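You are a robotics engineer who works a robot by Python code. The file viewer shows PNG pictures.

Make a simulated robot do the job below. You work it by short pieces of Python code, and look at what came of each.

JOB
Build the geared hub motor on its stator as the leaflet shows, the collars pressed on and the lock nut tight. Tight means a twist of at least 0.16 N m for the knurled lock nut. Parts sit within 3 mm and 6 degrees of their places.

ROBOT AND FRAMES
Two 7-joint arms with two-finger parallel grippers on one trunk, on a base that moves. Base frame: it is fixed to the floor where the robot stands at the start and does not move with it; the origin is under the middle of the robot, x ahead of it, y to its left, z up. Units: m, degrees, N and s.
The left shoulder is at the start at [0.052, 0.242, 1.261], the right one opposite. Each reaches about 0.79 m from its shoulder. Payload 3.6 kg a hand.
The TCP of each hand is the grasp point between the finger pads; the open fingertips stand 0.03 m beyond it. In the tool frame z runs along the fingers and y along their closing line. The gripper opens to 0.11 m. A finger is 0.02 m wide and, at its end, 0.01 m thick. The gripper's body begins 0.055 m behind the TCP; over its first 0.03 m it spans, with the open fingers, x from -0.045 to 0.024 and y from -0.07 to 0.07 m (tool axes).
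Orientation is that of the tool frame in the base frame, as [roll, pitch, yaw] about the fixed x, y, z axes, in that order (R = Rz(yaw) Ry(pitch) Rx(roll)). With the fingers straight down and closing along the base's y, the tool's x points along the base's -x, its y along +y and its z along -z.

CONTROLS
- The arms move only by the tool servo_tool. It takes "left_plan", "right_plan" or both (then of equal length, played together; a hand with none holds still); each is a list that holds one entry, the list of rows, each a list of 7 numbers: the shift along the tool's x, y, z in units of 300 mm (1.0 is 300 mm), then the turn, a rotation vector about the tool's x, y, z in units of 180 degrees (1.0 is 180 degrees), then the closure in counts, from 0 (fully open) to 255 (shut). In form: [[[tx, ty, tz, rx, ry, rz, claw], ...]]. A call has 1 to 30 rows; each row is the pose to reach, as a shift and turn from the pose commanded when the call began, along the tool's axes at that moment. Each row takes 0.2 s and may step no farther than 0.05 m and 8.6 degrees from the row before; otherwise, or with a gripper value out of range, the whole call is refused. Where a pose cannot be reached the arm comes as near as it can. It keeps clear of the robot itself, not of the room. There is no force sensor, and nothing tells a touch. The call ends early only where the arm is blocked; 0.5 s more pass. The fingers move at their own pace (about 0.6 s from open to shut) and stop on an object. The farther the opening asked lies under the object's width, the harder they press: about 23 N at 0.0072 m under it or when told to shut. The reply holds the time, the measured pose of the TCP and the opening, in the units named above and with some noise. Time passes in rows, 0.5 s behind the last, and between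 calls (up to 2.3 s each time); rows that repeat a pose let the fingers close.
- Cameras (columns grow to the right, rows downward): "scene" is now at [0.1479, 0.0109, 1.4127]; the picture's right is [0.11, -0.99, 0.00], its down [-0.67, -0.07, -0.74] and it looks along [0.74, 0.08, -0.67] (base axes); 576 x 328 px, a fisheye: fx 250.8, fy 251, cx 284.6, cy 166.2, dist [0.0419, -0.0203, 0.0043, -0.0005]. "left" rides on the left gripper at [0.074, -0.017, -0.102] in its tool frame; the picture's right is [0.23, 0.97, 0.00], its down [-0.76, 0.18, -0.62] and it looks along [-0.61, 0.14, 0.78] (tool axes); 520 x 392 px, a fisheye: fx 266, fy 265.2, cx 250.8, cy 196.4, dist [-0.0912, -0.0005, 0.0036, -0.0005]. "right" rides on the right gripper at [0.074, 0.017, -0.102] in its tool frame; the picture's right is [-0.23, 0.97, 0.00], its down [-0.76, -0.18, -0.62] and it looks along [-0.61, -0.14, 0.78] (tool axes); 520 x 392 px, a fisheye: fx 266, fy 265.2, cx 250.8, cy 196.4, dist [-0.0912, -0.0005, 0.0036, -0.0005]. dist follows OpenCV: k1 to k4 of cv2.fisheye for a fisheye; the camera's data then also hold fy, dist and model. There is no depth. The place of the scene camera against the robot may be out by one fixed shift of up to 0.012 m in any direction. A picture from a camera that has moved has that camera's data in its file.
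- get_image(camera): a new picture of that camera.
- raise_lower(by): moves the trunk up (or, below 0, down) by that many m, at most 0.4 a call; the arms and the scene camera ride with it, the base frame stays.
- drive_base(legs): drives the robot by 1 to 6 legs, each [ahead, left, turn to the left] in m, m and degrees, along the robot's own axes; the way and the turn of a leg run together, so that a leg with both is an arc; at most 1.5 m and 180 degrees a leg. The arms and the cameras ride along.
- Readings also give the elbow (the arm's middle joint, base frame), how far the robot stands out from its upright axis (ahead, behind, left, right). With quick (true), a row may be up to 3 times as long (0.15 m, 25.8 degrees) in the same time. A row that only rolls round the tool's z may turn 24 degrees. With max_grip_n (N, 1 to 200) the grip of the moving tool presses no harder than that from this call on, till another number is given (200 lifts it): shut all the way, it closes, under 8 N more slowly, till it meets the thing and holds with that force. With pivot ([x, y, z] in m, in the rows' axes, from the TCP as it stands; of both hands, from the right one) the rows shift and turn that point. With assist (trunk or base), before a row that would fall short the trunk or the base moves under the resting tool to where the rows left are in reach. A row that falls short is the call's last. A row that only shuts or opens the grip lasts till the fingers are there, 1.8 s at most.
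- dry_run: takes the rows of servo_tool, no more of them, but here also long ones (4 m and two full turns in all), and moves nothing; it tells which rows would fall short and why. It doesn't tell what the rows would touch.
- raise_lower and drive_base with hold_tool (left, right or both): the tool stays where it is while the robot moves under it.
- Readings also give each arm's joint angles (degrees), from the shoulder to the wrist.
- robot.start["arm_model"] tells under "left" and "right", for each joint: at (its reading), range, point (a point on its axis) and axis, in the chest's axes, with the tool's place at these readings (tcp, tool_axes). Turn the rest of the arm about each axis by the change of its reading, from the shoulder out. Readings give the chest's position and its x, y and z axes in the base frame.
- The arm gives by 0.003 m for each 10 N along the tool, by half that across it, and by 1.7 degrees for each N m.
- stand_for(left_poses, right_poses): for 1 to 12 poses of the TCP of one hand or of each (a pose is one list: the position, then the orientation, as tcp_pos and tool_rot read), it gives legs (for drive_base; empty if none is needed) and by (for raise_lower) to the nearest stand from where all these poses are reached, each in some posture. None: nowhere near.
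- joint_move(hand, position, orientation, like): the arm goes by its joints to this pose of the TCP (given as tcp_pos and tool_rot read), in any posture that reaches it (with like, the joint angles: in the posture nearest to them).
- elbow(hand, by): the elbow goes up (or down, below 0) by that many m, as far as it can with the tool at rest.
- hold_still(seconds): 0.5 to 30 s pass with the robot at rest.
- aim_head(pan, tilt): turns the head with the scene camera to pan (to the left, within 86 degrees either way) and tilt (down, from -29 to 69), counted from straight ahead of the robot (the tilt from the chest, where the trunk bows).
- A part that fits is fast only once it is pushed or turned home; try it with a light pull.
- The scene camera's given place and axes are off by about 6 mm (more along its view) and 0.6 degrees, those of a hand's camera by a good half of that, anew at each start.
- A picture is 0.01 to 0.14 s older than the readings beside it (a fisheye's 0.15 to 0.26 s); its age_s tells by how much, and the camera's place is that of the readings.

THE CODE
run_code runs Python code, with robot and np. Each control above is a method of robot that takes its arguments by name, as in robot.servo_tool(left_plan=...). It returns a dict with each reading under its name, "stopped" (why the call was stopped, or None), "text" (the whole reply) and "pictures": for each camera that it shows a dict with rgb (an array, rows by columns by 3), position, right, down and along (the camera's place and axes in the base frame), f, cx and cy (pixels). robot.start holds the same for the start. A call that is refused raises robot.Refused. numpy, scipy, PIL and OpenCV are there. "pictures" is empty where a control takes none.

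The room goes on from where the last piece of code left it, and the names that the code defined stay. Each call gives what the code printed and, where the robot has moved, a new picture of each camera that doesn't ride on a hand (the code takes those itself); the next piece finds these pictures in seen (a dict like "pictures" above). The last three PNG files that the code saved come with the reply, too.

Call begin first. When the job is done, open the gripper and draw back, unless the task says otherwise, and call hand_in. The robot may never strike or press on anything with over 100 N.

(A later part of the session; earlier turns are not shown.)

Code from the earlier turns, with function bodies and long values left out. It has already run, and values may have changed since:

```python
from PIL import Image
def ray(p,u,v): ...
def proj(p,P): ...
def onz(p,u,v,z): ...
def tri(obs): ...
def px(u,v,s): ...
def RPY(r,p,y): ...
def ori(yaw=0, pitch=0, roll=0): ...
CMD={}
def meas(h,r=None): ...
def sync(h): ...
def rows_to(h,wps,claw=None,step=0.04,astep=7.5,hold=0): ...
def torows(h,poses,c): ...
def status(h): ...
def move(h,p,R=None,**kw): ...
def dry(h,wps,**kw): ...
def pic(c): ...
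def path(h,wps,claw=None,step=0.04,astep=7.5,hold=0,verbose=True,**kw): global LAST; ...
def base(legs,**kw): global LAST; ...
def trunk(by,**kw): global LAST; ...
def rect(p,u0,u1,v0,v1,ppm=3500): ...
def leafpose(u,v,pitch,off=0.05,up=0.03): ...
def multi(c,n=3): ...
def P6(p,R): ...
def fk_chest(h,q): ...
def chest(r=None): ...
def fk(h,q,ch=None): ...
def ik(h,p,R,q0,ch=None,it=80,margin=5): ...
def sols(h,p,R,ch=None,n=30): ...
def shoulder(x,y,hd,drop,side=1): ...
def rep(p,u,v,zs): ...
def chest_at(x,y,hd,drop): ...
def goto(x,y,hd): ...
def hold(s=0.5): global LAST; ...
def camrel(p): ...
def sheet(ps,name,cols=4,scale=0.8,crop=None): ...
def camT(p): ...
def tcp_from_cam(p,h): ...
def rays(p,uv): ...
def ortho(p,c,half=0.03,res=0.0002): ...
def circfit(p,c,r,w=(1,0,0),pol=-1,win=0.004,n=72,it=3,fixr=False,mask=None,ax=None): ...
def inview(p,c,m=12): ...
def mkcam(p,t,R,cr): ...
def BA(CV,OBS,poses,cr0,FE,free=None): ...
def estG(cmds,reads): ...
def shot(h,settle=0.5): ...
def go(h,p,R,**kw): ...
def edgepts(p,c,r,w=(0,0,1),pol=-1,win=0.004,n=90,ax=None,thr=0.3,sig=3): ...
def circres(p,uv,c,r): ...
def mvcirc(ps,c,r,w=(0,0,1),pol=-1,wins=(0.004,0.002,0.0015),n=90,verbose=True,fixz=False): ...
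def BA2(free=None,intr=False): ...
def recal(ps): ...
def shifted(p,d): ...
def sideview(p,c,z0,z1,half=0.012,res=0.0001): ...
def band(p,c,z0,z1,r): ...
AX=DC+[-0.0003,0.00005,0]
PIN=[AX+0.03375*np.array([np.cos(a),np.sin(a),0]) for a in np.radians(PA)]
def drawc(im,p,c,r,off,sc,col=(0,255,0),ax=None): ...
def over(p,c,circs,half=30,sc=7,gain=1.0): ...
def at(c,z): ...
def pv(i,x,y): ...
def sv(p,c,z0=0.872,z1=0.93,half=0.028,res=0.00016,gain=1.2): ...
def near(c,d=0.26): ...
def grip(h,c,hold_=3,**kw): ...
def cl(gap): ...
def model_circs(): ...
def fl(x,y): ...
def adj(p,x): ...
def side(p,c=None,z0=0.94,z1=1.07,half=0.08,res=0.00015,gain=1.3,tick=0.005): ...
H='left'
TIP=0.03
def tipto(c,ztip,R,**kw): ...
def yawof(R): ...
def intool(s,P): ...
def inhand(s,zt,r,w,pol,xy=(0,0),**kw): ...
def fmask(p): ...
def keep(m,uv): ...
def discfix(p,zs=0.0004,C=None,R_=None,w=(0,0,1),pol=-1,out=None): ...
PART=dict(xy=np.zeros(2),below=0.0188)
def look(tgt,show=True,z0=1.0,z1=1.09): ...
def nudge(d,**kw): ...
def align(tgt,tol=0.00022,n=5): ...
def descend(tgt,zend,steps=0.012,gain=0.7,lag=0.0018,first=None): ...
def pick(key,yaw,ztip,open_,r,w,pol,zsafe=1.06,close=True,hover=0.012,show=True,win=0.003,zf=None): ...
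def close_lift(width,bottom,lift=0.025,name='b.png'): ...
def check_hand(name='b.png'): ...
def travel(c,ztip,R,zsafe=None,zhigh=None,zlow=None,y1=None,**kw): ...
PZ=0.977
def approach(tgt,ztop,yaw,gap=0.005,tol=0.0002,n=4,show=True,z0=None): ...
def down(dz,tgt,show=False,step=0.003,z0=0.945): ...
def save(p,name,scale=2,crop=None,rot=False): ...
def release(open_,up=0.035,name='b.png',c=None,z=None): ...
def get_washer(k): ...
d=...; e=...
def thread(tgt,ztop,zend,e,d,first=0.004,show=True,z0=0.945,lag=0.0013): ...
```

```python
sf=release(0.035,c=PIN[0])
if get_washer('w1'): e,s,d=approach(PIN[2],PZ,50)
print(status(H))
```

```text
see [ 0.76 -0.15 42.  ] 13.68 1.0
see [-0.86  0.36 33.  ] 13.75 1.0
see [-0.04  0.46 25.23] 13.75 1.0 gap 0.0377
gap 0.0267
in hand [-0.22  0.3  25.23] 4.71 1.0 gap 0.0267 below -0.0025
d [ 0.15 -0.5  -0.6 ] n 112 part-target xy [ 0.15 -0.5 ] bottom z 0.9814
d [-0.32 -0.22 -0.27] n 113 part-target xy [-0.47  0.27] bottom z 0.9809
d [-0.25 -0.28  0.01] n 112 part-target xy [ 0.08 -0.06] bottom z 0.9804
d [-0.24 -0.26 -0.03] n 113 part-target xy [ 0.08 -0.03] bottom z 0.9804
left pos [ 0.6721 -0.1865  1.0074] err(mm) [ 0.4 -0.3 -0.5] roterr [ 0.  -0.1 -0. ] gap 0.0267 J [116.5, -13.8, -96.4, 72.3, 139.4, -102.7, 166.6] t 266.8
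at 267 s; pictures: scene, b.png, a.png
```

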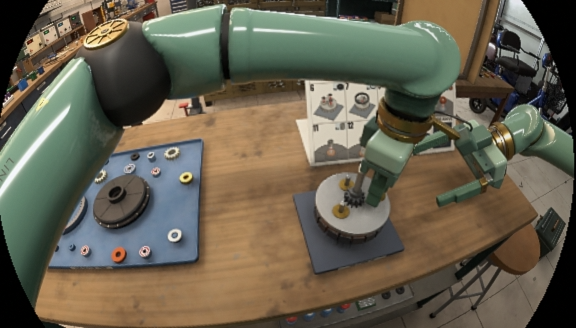

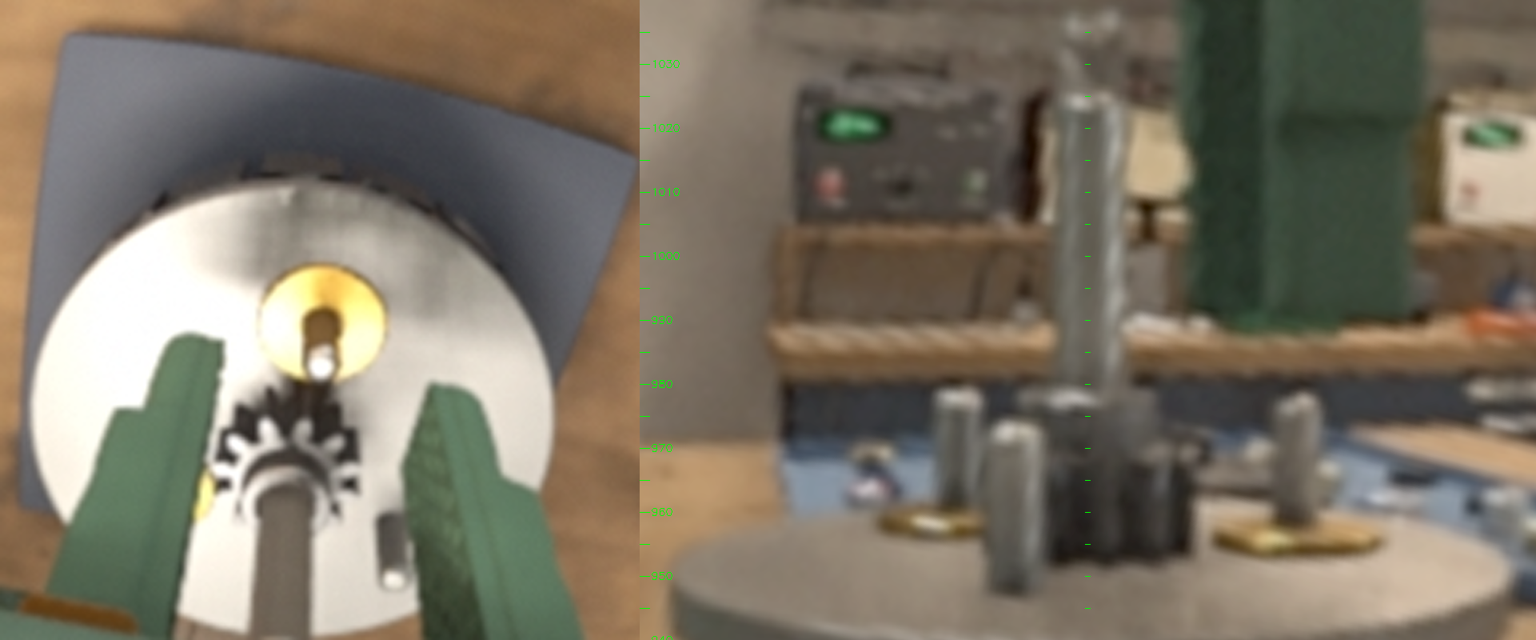

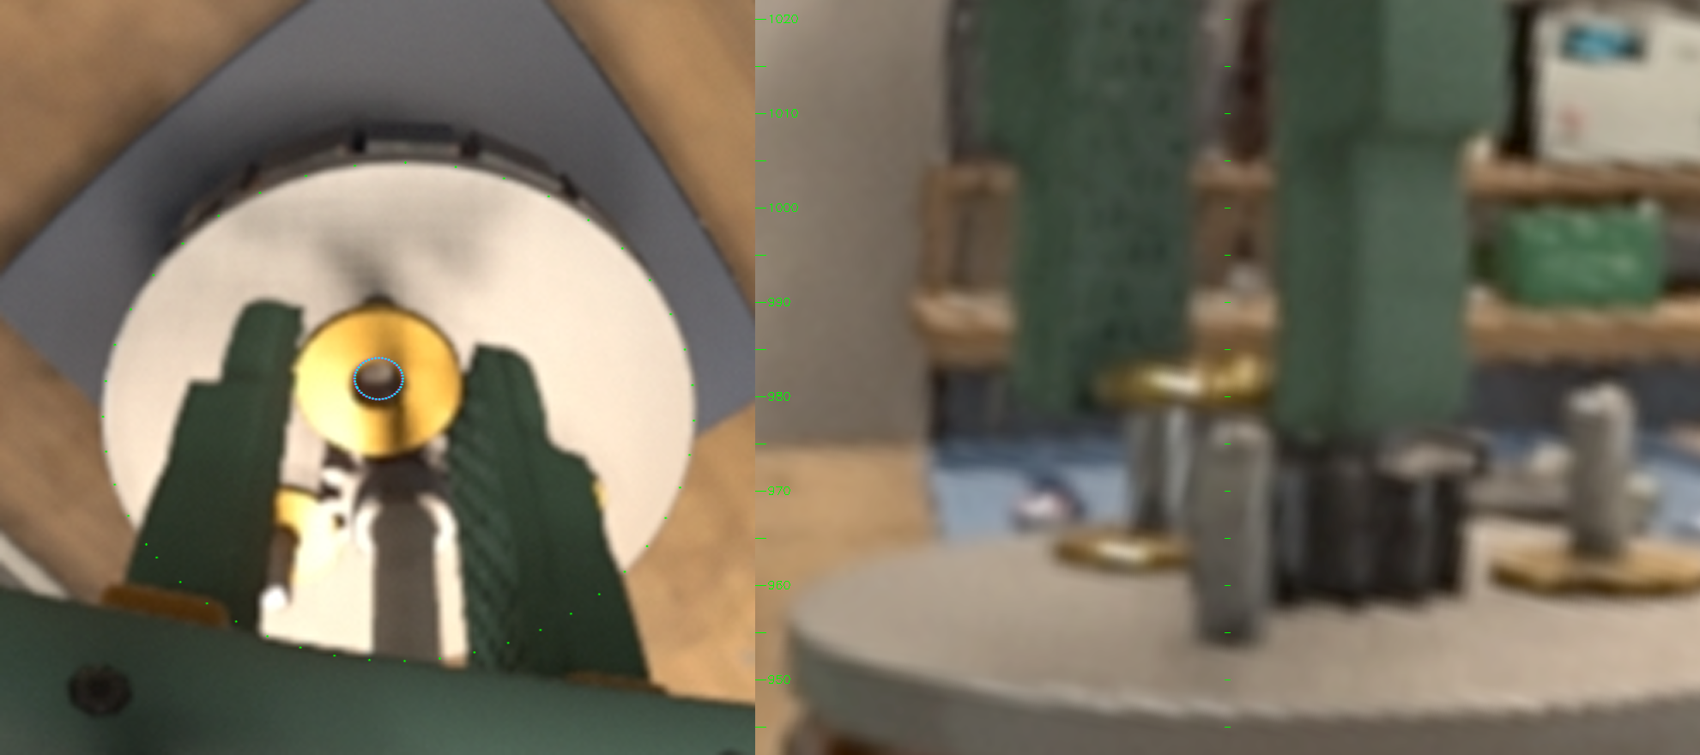

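```python
if thread(PIN[2],PZ,0.9590,e,d): sf=release(0.035,c=PIN[2])
```

```text
d [ 0.04 -0.82 -0.23] n 113 part-target xy [ 0.32 -0.58] bottom z 0.9776
d [-0.23 -0.5  -0.49] n 113 part-target xy [-0.17  0.14] bottom z 0.9733
d [-0.33 -0.79 -0.33] n 114 part-target xy [-0.27 -0.15] bottom z 0.9645
d [-0.36 -0.87 -0.71] n 111 part-target xy [-0.3  -0.22] bottom z 0.9583
d [-0.36 -0.89 -0.73] n 110 part-target xy [-0.3  -0.24] bottom z 0.9583
at 276 s; pictures: scene, a.png, b.png
```

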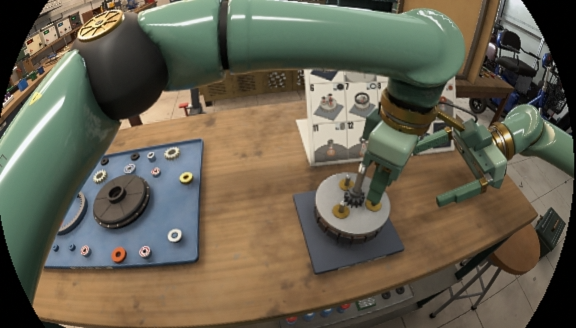

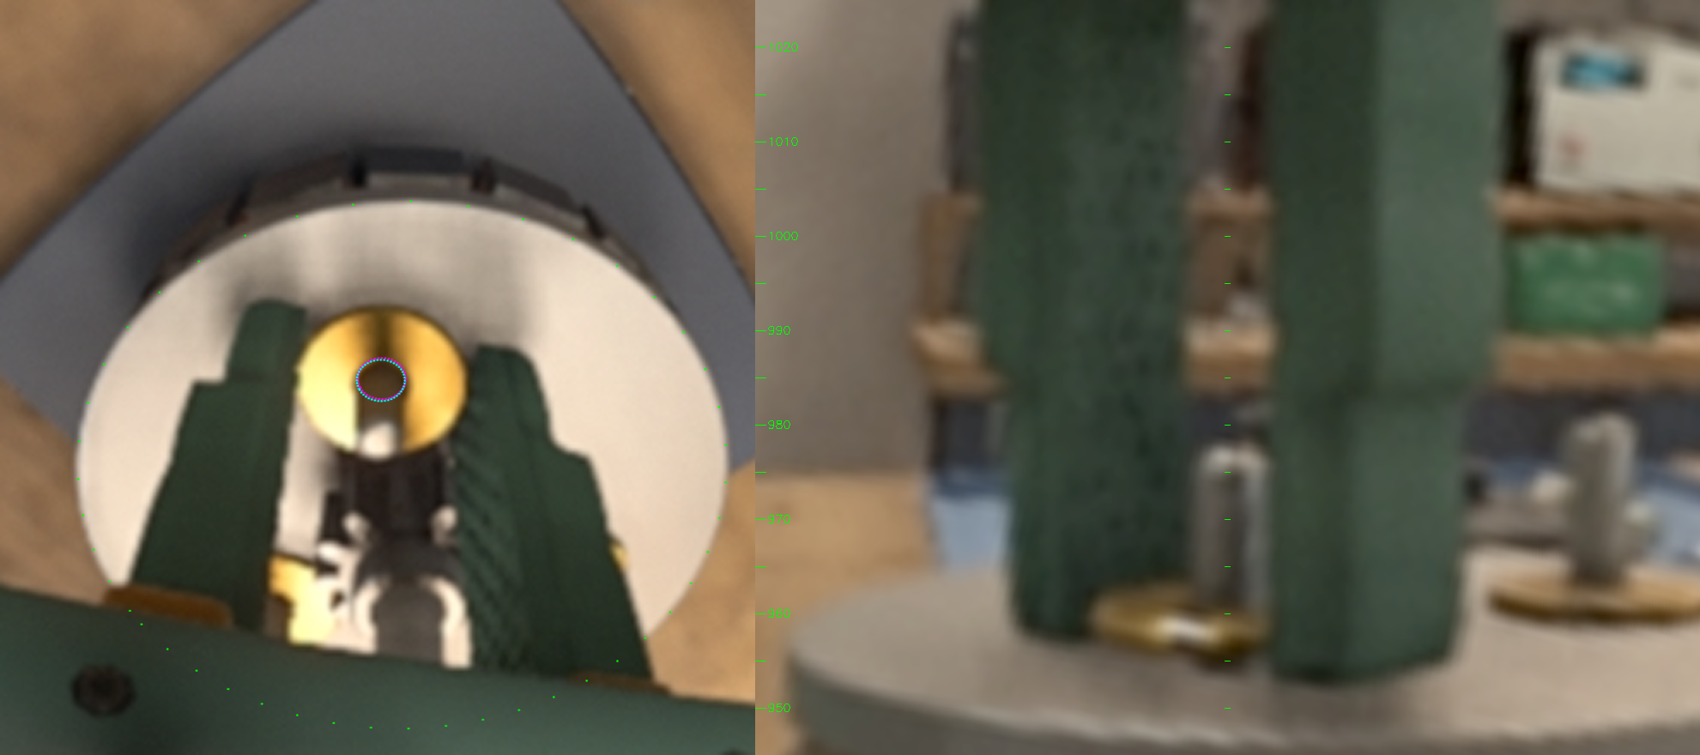

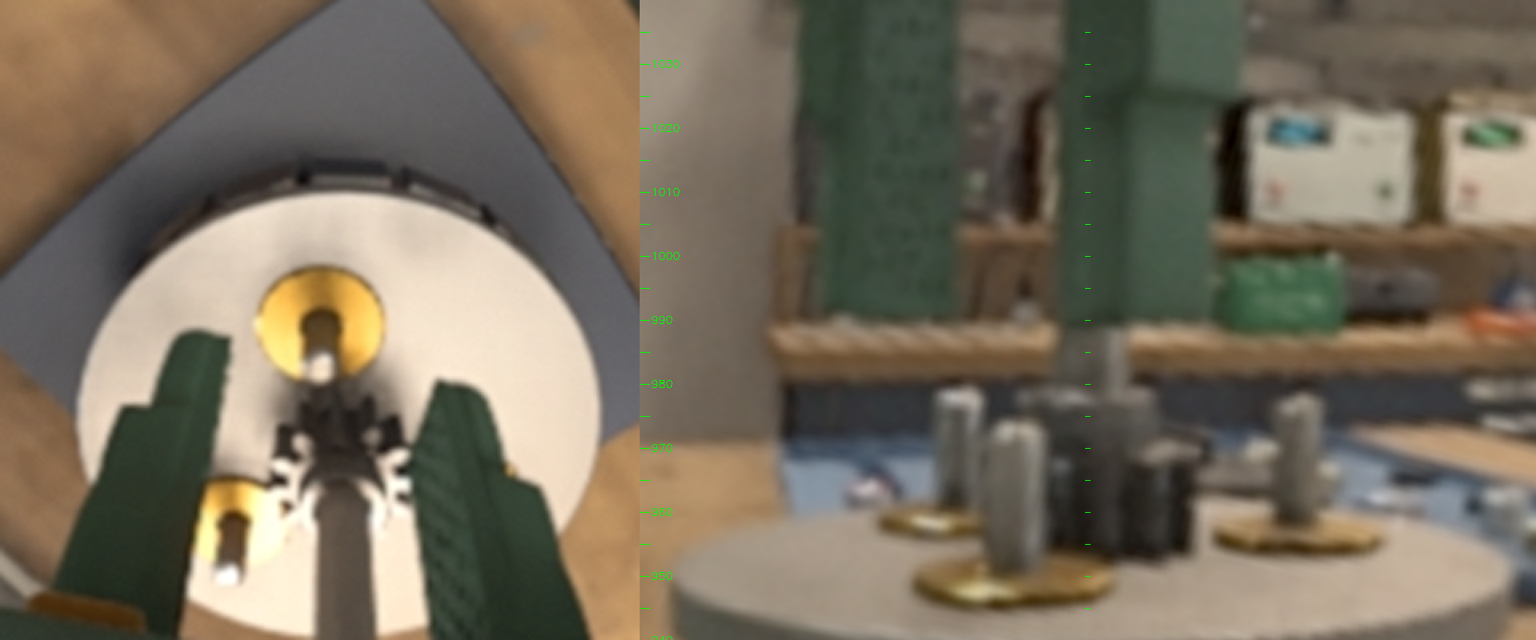

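```python
def get_bearing(k,yaw=11):
    s=pick(k,yaw,0.8875,0.033,0.0095,(1,-1,0),-1,show=False)
    if s is None: return False
    s,f=close_lift(0.022,0.884,name='b.png'); return f['inl']>0.7 and 0.019<s['gap']<0.023
if get_bearing('b1'): e,s,d=approach(PIN[1],PZ,-49)
```

```text
see [-1.39  0.83 42.  ] 9.09 1.0
see [ 0.12 -0.7  33.  ] 9.13 1.0
see [ 0.64 -0.03 21.16] 9.09 1.0 gap 0.0329
gap 0.0203
in hand [-0.35  0.38 21.16] 9.17 1.0 gap 0.0203 below 0.0035
d [-0.48 -0.42 -0.5 ] n 121 part-target xy [-0.48 -0.42] bottom z 0.9815
d [-0.78 -0.4  -0.51] n 118 part-target xy [-0.3   0.02] bottom z 0.9807
d [-0.68  0.41 -0.26] n 120 part-target xy [0.11 0.82] bottom z 0.9801
d [-1.06 -0.07 -0.19] n 120 part-target xy [-0.38 -0.49] bottom z 0.9794
d [-0.81  0.28  0.  ] n 118 part-target xy [0.25 0.36] bottom z 0.9788
at 298 s; pictures: scene, b.png, a.png
```

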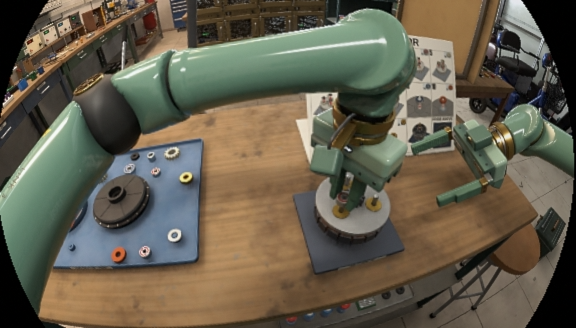

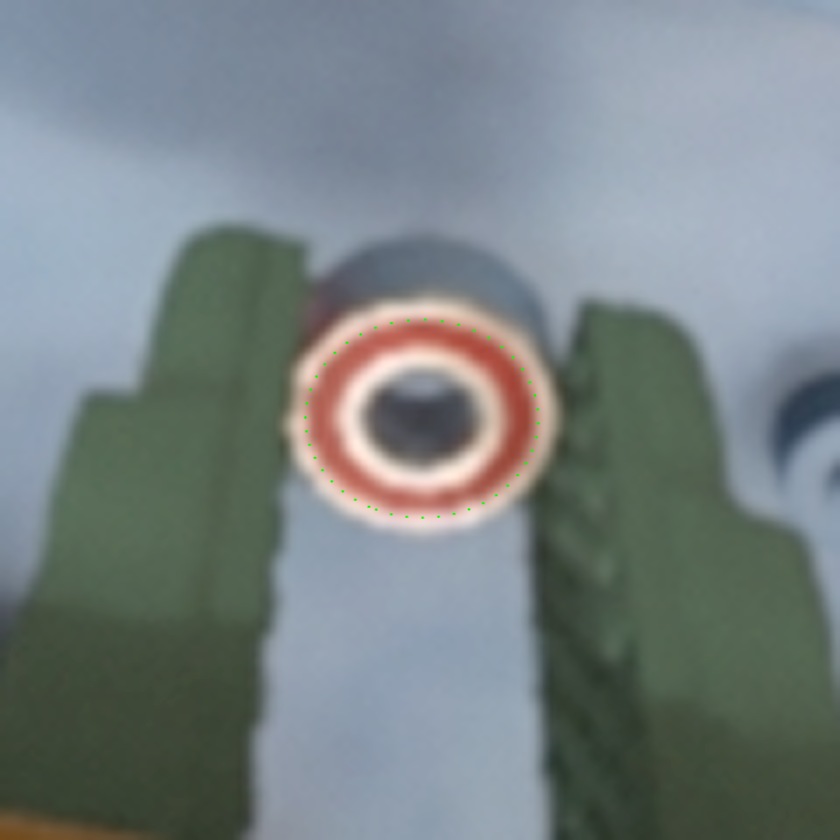

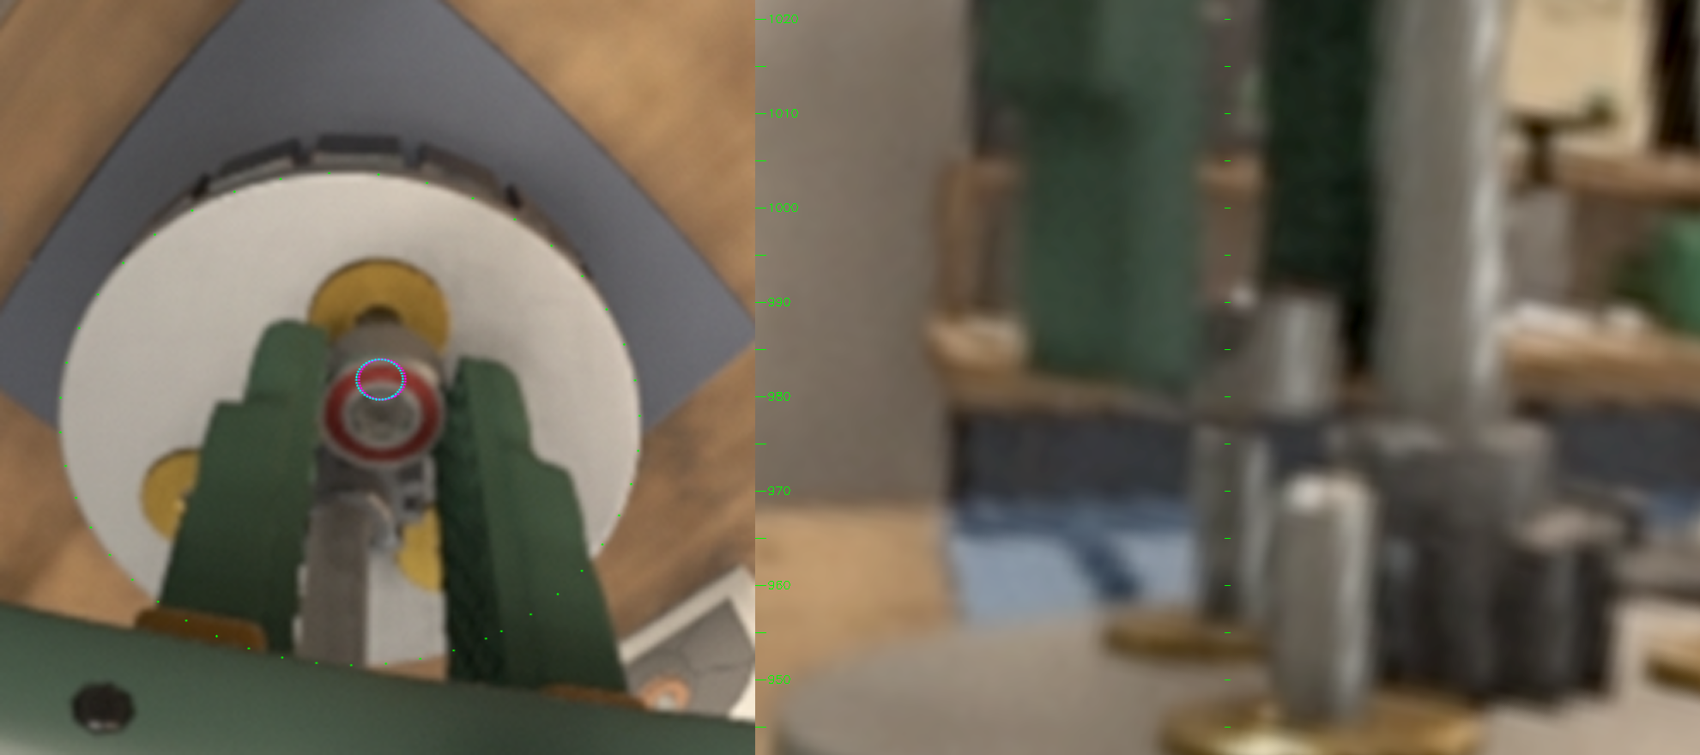

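```python
def approach(tgt,ztop,yaw,gap=0.005,tol=0.0003,n=3,show=True,z0=None):
    R=ori(yaw); o=R.apply([*PART['xy'],0])
    if not travel(tgt-o,ztop+gap+0.004+PART['below'],R,verbose=False,y1=yaw): return None
    nudge([0,0,-0.004],step=0.002); ds=[]; p0=CMD[H][0].copy()
    for i in range(n):
        e,s,d=look(tgt,False); ds.append(d)
        if np.linalg.norm(e[:2])>0.004: print('big error'); break
        want=p0-np.mean(ds,0); dd=want-CMD[H][0]
        nudge([dd[0],dd[1],-0.0008])
    z0=z0 or ztop-0.035
    e,s,d=look(tgt,show,z0,z0+0.08); return e*[0.6,0.6,1],s,d
if thread(PIN[1],PZ,0.9575,e*0.6,d,show=False):
    sf=release(0.029,c=PIN[1],name='c.png')
    if get_bearing('b2'): e,s,d=approach(PIN[0],PZ,-169)
```

```text
d [-0.65 -0.13 -0.34] n 121 part-target xy [ 0.33 -0.17] bottom z 0.9775
d [-0.52 -0.45 -0.47] n 120 part-target xy [ 0.23 -0.37] bottom z 0.9733
d [-0.5  -0.4  -0.07] n 118 part-target xy [ 0.25 -0.32] bottom z 0.9647
d [-0.64 -0.47  0.27] n 109 part-target xy [ 0.11 -0.38] bottom z 0.9578
see [ 1.38  0.19 42.  ] 9.19 1.0
see [-1.08 -0.04 33.  ] 9.18 1.0
see [-0.03  0.32 21.44] 9.19 1.0 gap 0.0325
gap 0.0207
in hand [-0.2   0.28 21.44] 9.21 1.0 gap 0.0207 below 0.0035
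d [ 0.94 -0.3   0.96] n 100 part-target xy [ 0.94 -0.3 ] bottom z 0.983
d [1.55 0.22 1.11] n 103 part-target xy [0.61 0.52] bottom z 0.9823
d [1.22 0.03 0.93] n 102 part-target xy [-0.03  0.07] bottom z 0.9813
d [ 0.75 -0.21  1.07] n 103 part-target xy [-0.49 -0.19] bottom z 0.9807
at 328 s; pictures: scene, c.png, b.png, a.png
```

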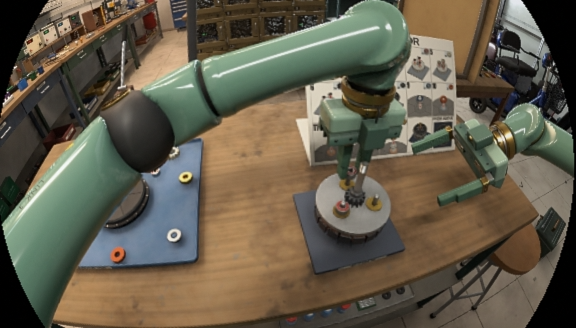

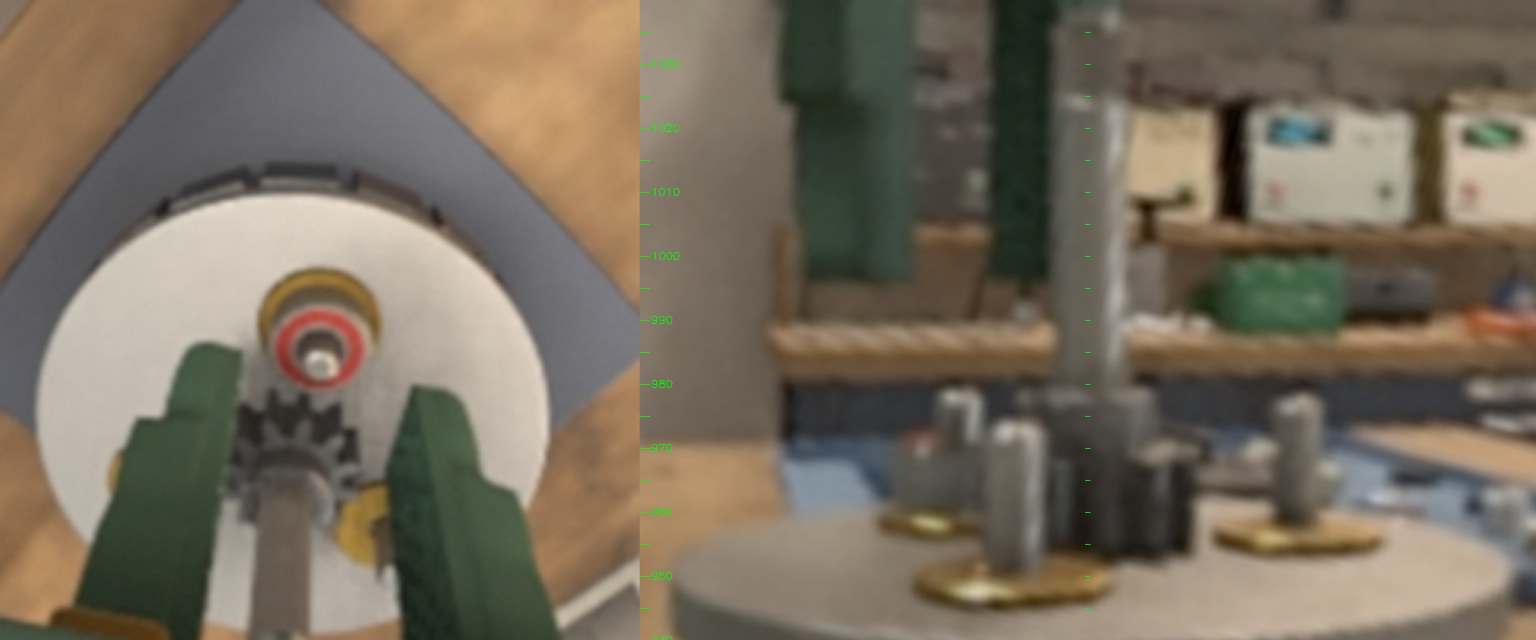

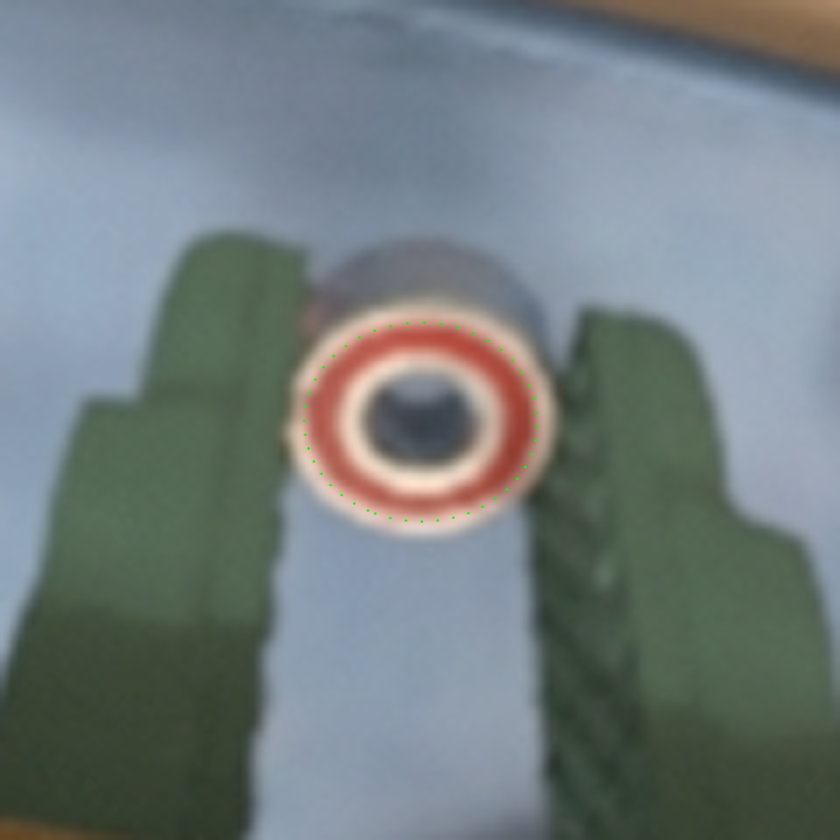

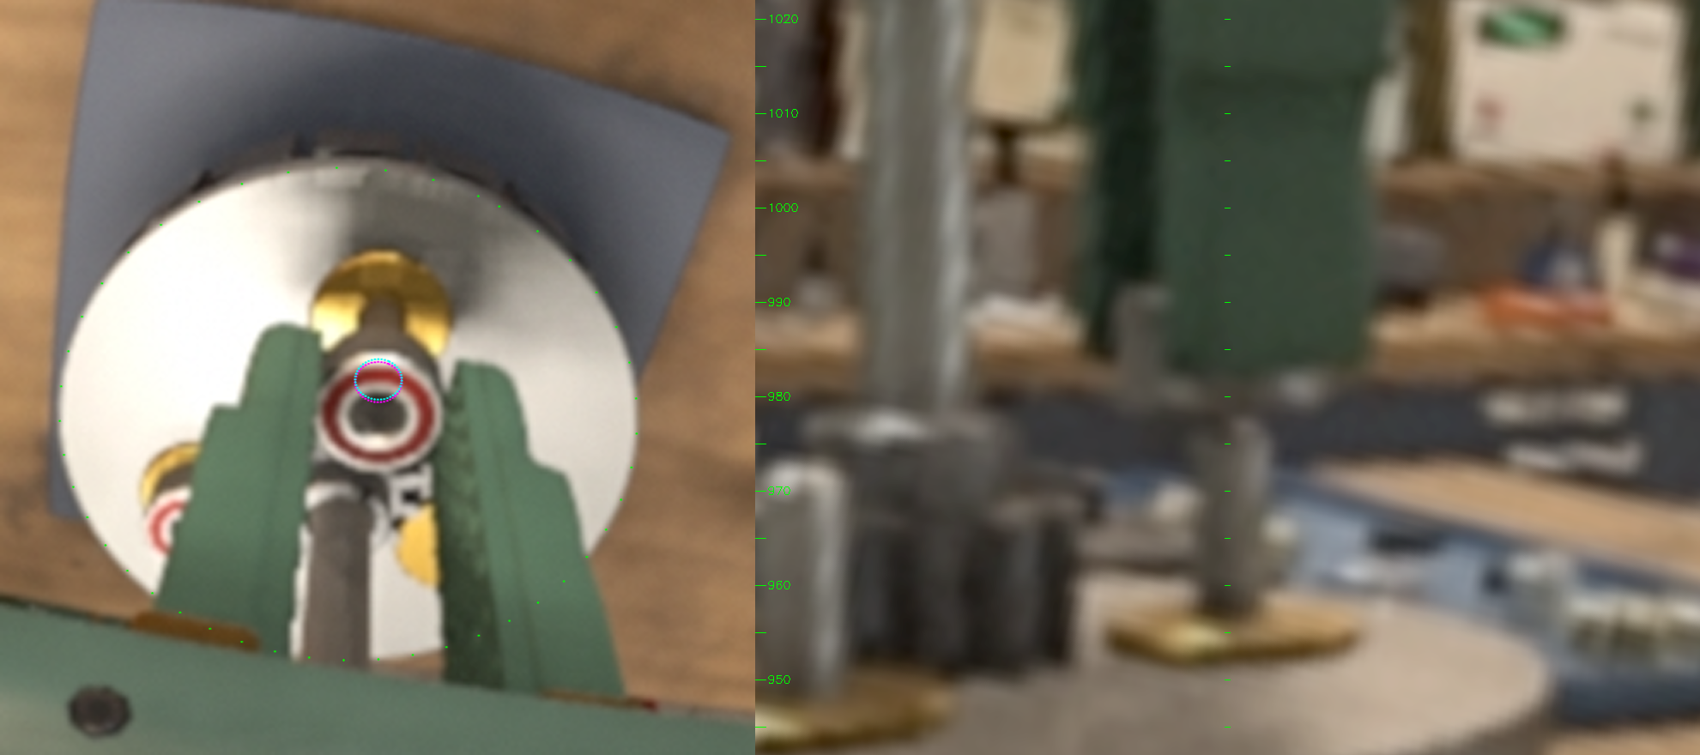

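```python
nudge([0.0010,0,-0.0015]); e,s,d=look(PIN[0],False)
r=shot('right',0); save(side(r,PIN[0],0.955,1.0,0.03,0.00006,1.8),'a.png',1)
sf=shifted(s,d); f=circfit(sf,at(PIN[0],0.957),0.0138,(1,0,-1),-1,win=0.002,fixr=True,mask=lambda U:U[:,0]>-0.1); print((f['c']-PIN[0])*1000,f['inl'])
```

```text
d [ 1.27 -0.55  0.94] n 98 part-target xy [ 1.03 -0.53] bottom z 0.979
[1.2663 0.1652 3.1341] 0.4861111111111111
at 329 s; pictures: scene, a.png
```

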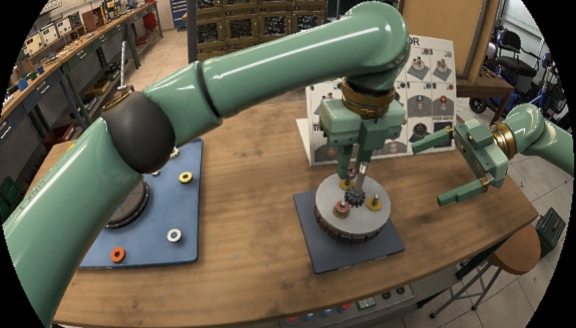

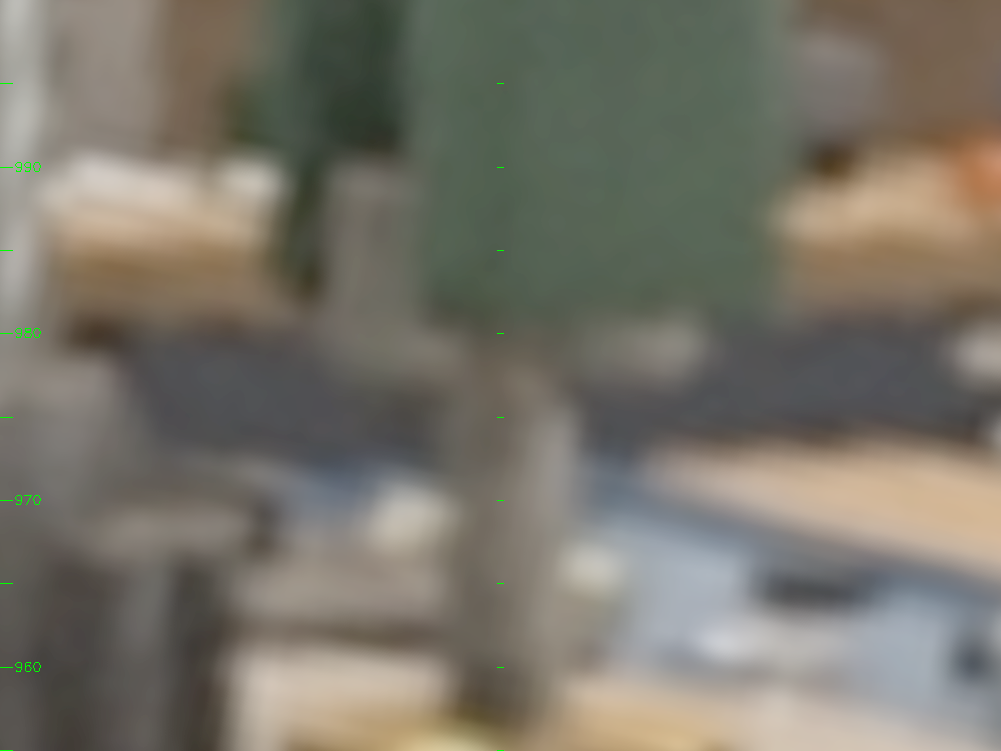

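```python
nudge([-0.0001,0.0004,-0.0045],step=0.0015); e,s,d=look(PIN[0],False); ok=d[2]<0.0022
if ok:
    for dz in(0.008,): e,s,d=down(dz,PIN[0])
    e,s,d=down(CMD[H][0][2]-TIP-PART['below']-0.9572,PIN[0]); ok=d[2]<0.0025
if ok:
    sf=release(0.029,c=PIN[0],name='c.png')
    if get_bearing('b3',-30): e,s,d=approach(PIN[2],PZ,50)
```

```text
d [ 0.98 -0.25  0.92] n 96 part-target xy [0.64 0.17] bottom z 0.9745
d [ 1.16 -0.25  1.18] n 94 part-target xy [0.82 0.17] bottom z 0.9668
d [ 1.18 -0.21  1.14] n 89 part-target xy [0.84 0.22] bottom z 0.9583
see [ 0.54  0.53 42.  ] 9.25 1.0
see [ 0.36  0.33 33.  ] 9.2 1.0
see [-0.46 -0.47 21.37] 9.21 1.0 gap 0.0326
gap 0.0205
in hand [ 0.16  0.39 21.37] 9.21 1.0 gap 0.0205 below 0.0035
d [-0.17  0.16  0.98] n 120 part-target xy [-0.17  0.16] bottom z 0.983
d [-0.12 -0.26  0.46] n 121 part-target xy [ 0.05 -0.42] bottom z 0.9817
d [0.4  0.28 0.64] n 116 part-target xy [0.54 0.33] bottom z 0.981
d [-0.05 -0.16  0.46] n 120 part-target xy [-0.09 -0.21] bottom z 0.9801
at 358 s; pictures: scene, c.png, b.png, a.png
```

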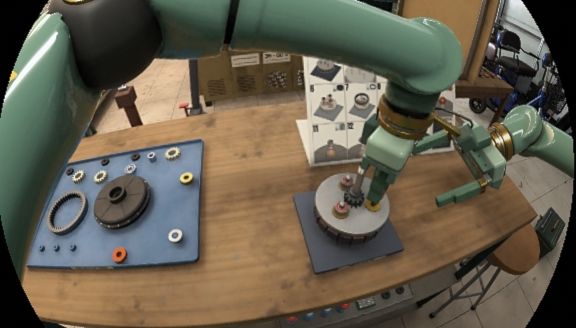

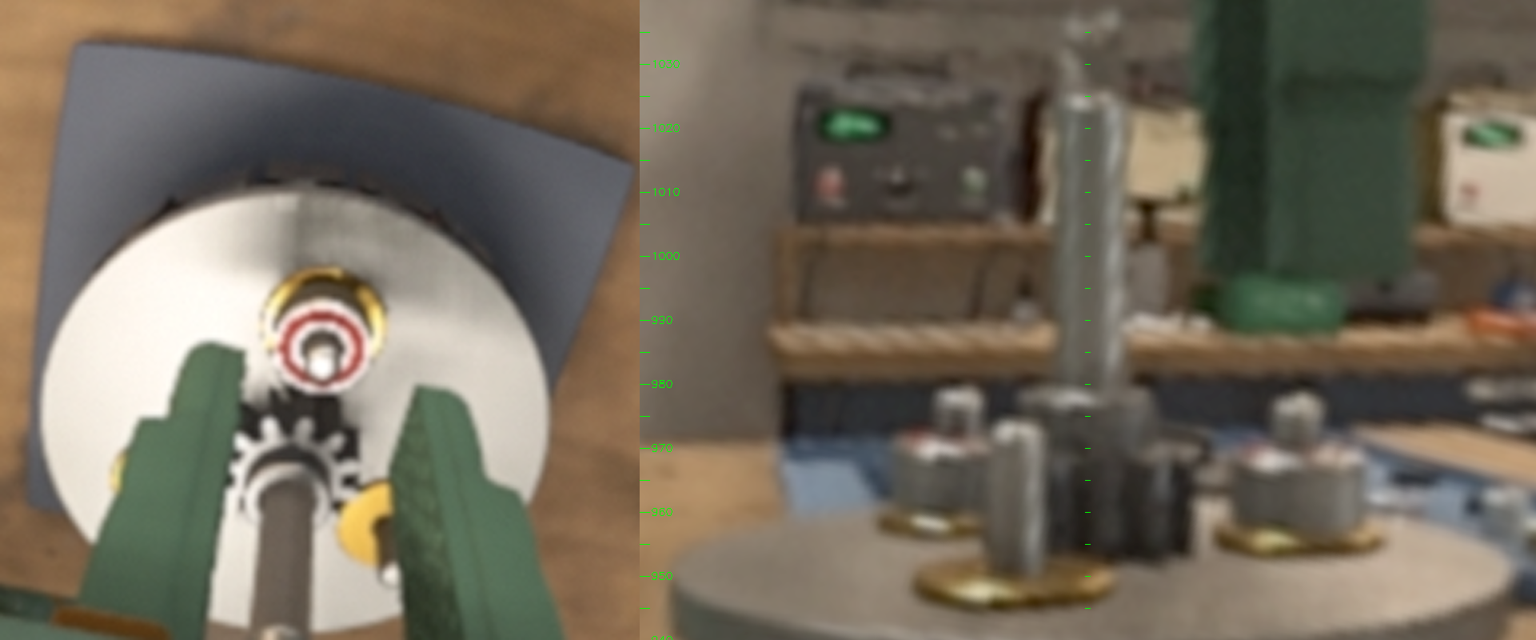

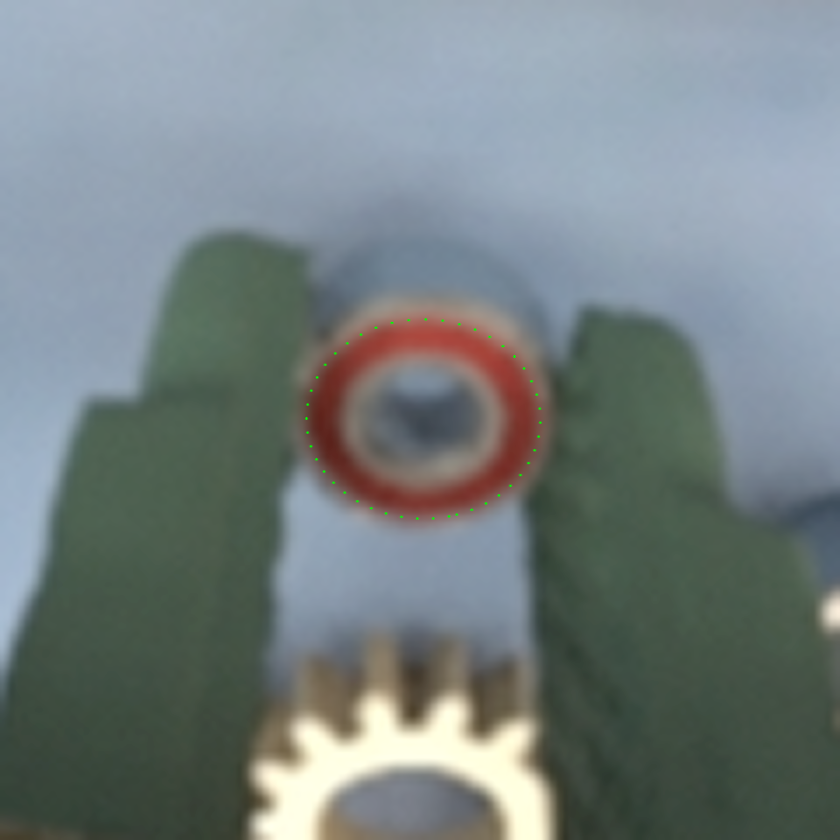

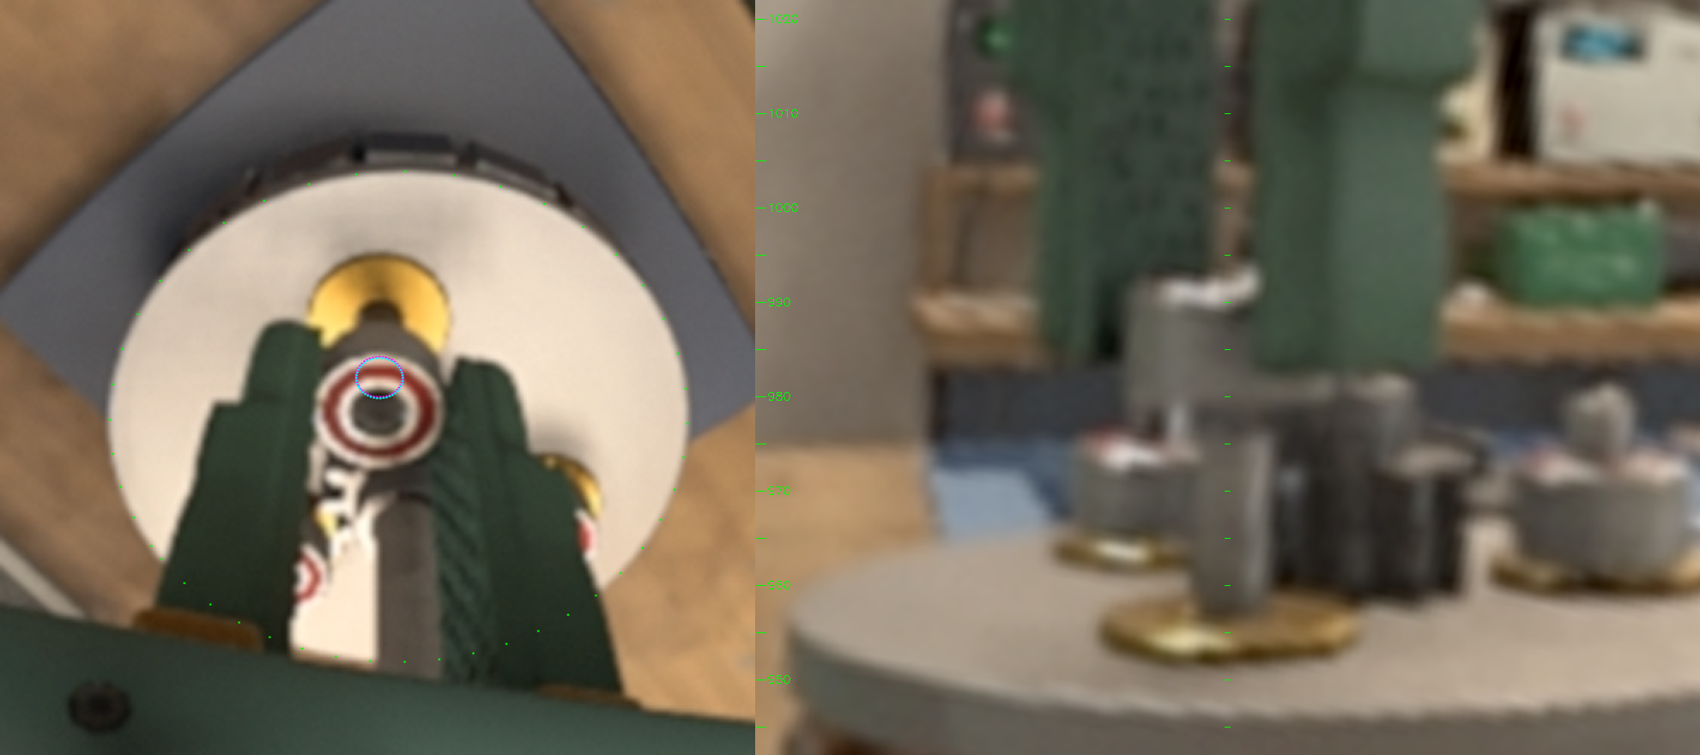

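```python
def topviews(yaws=(0,-90),z=1.052):
    out=[]
    for y in yaws:
        R=ori(y); travel(AX+R.apply([-0.045,0,0]),z,R,verbose=False,y1=y); s=shot(H); out.append(shifted(s,discfix(s)))
    return out
if thread(PIN[2],PZ,0.9572,e,d,show=False):
    sf=release(0.029,c=PIN[2],name='c.png')
    grip(H,cl(0.07),1,verbose=False)
    TP=topviews((11,-49,-109,-169))
    sheet([ortho(p,at(AX,0.970),0.052,0.00015) for p in TP],'a.png',2,1)
```

```text
d [-0.   -0.8   0.13] n 117 part-target xy [-0.01 -0.79] bottom z 0.9775
d [ 0.29 -0.59  0.38] n 115 part-target xy [ 0.29 -0.03] bottom z 0.9737
d [-0.21 -0.76  0.35] n 116 part-target xy [-0.22 -0.2 ] bottom z 0.9647
d [ 0.29 -0.71  0.26] n 109 part-target xy [ 0.29 -0.15] bottom z 0.9575
at 378 s; pictures: scene, c.png, a.png
```

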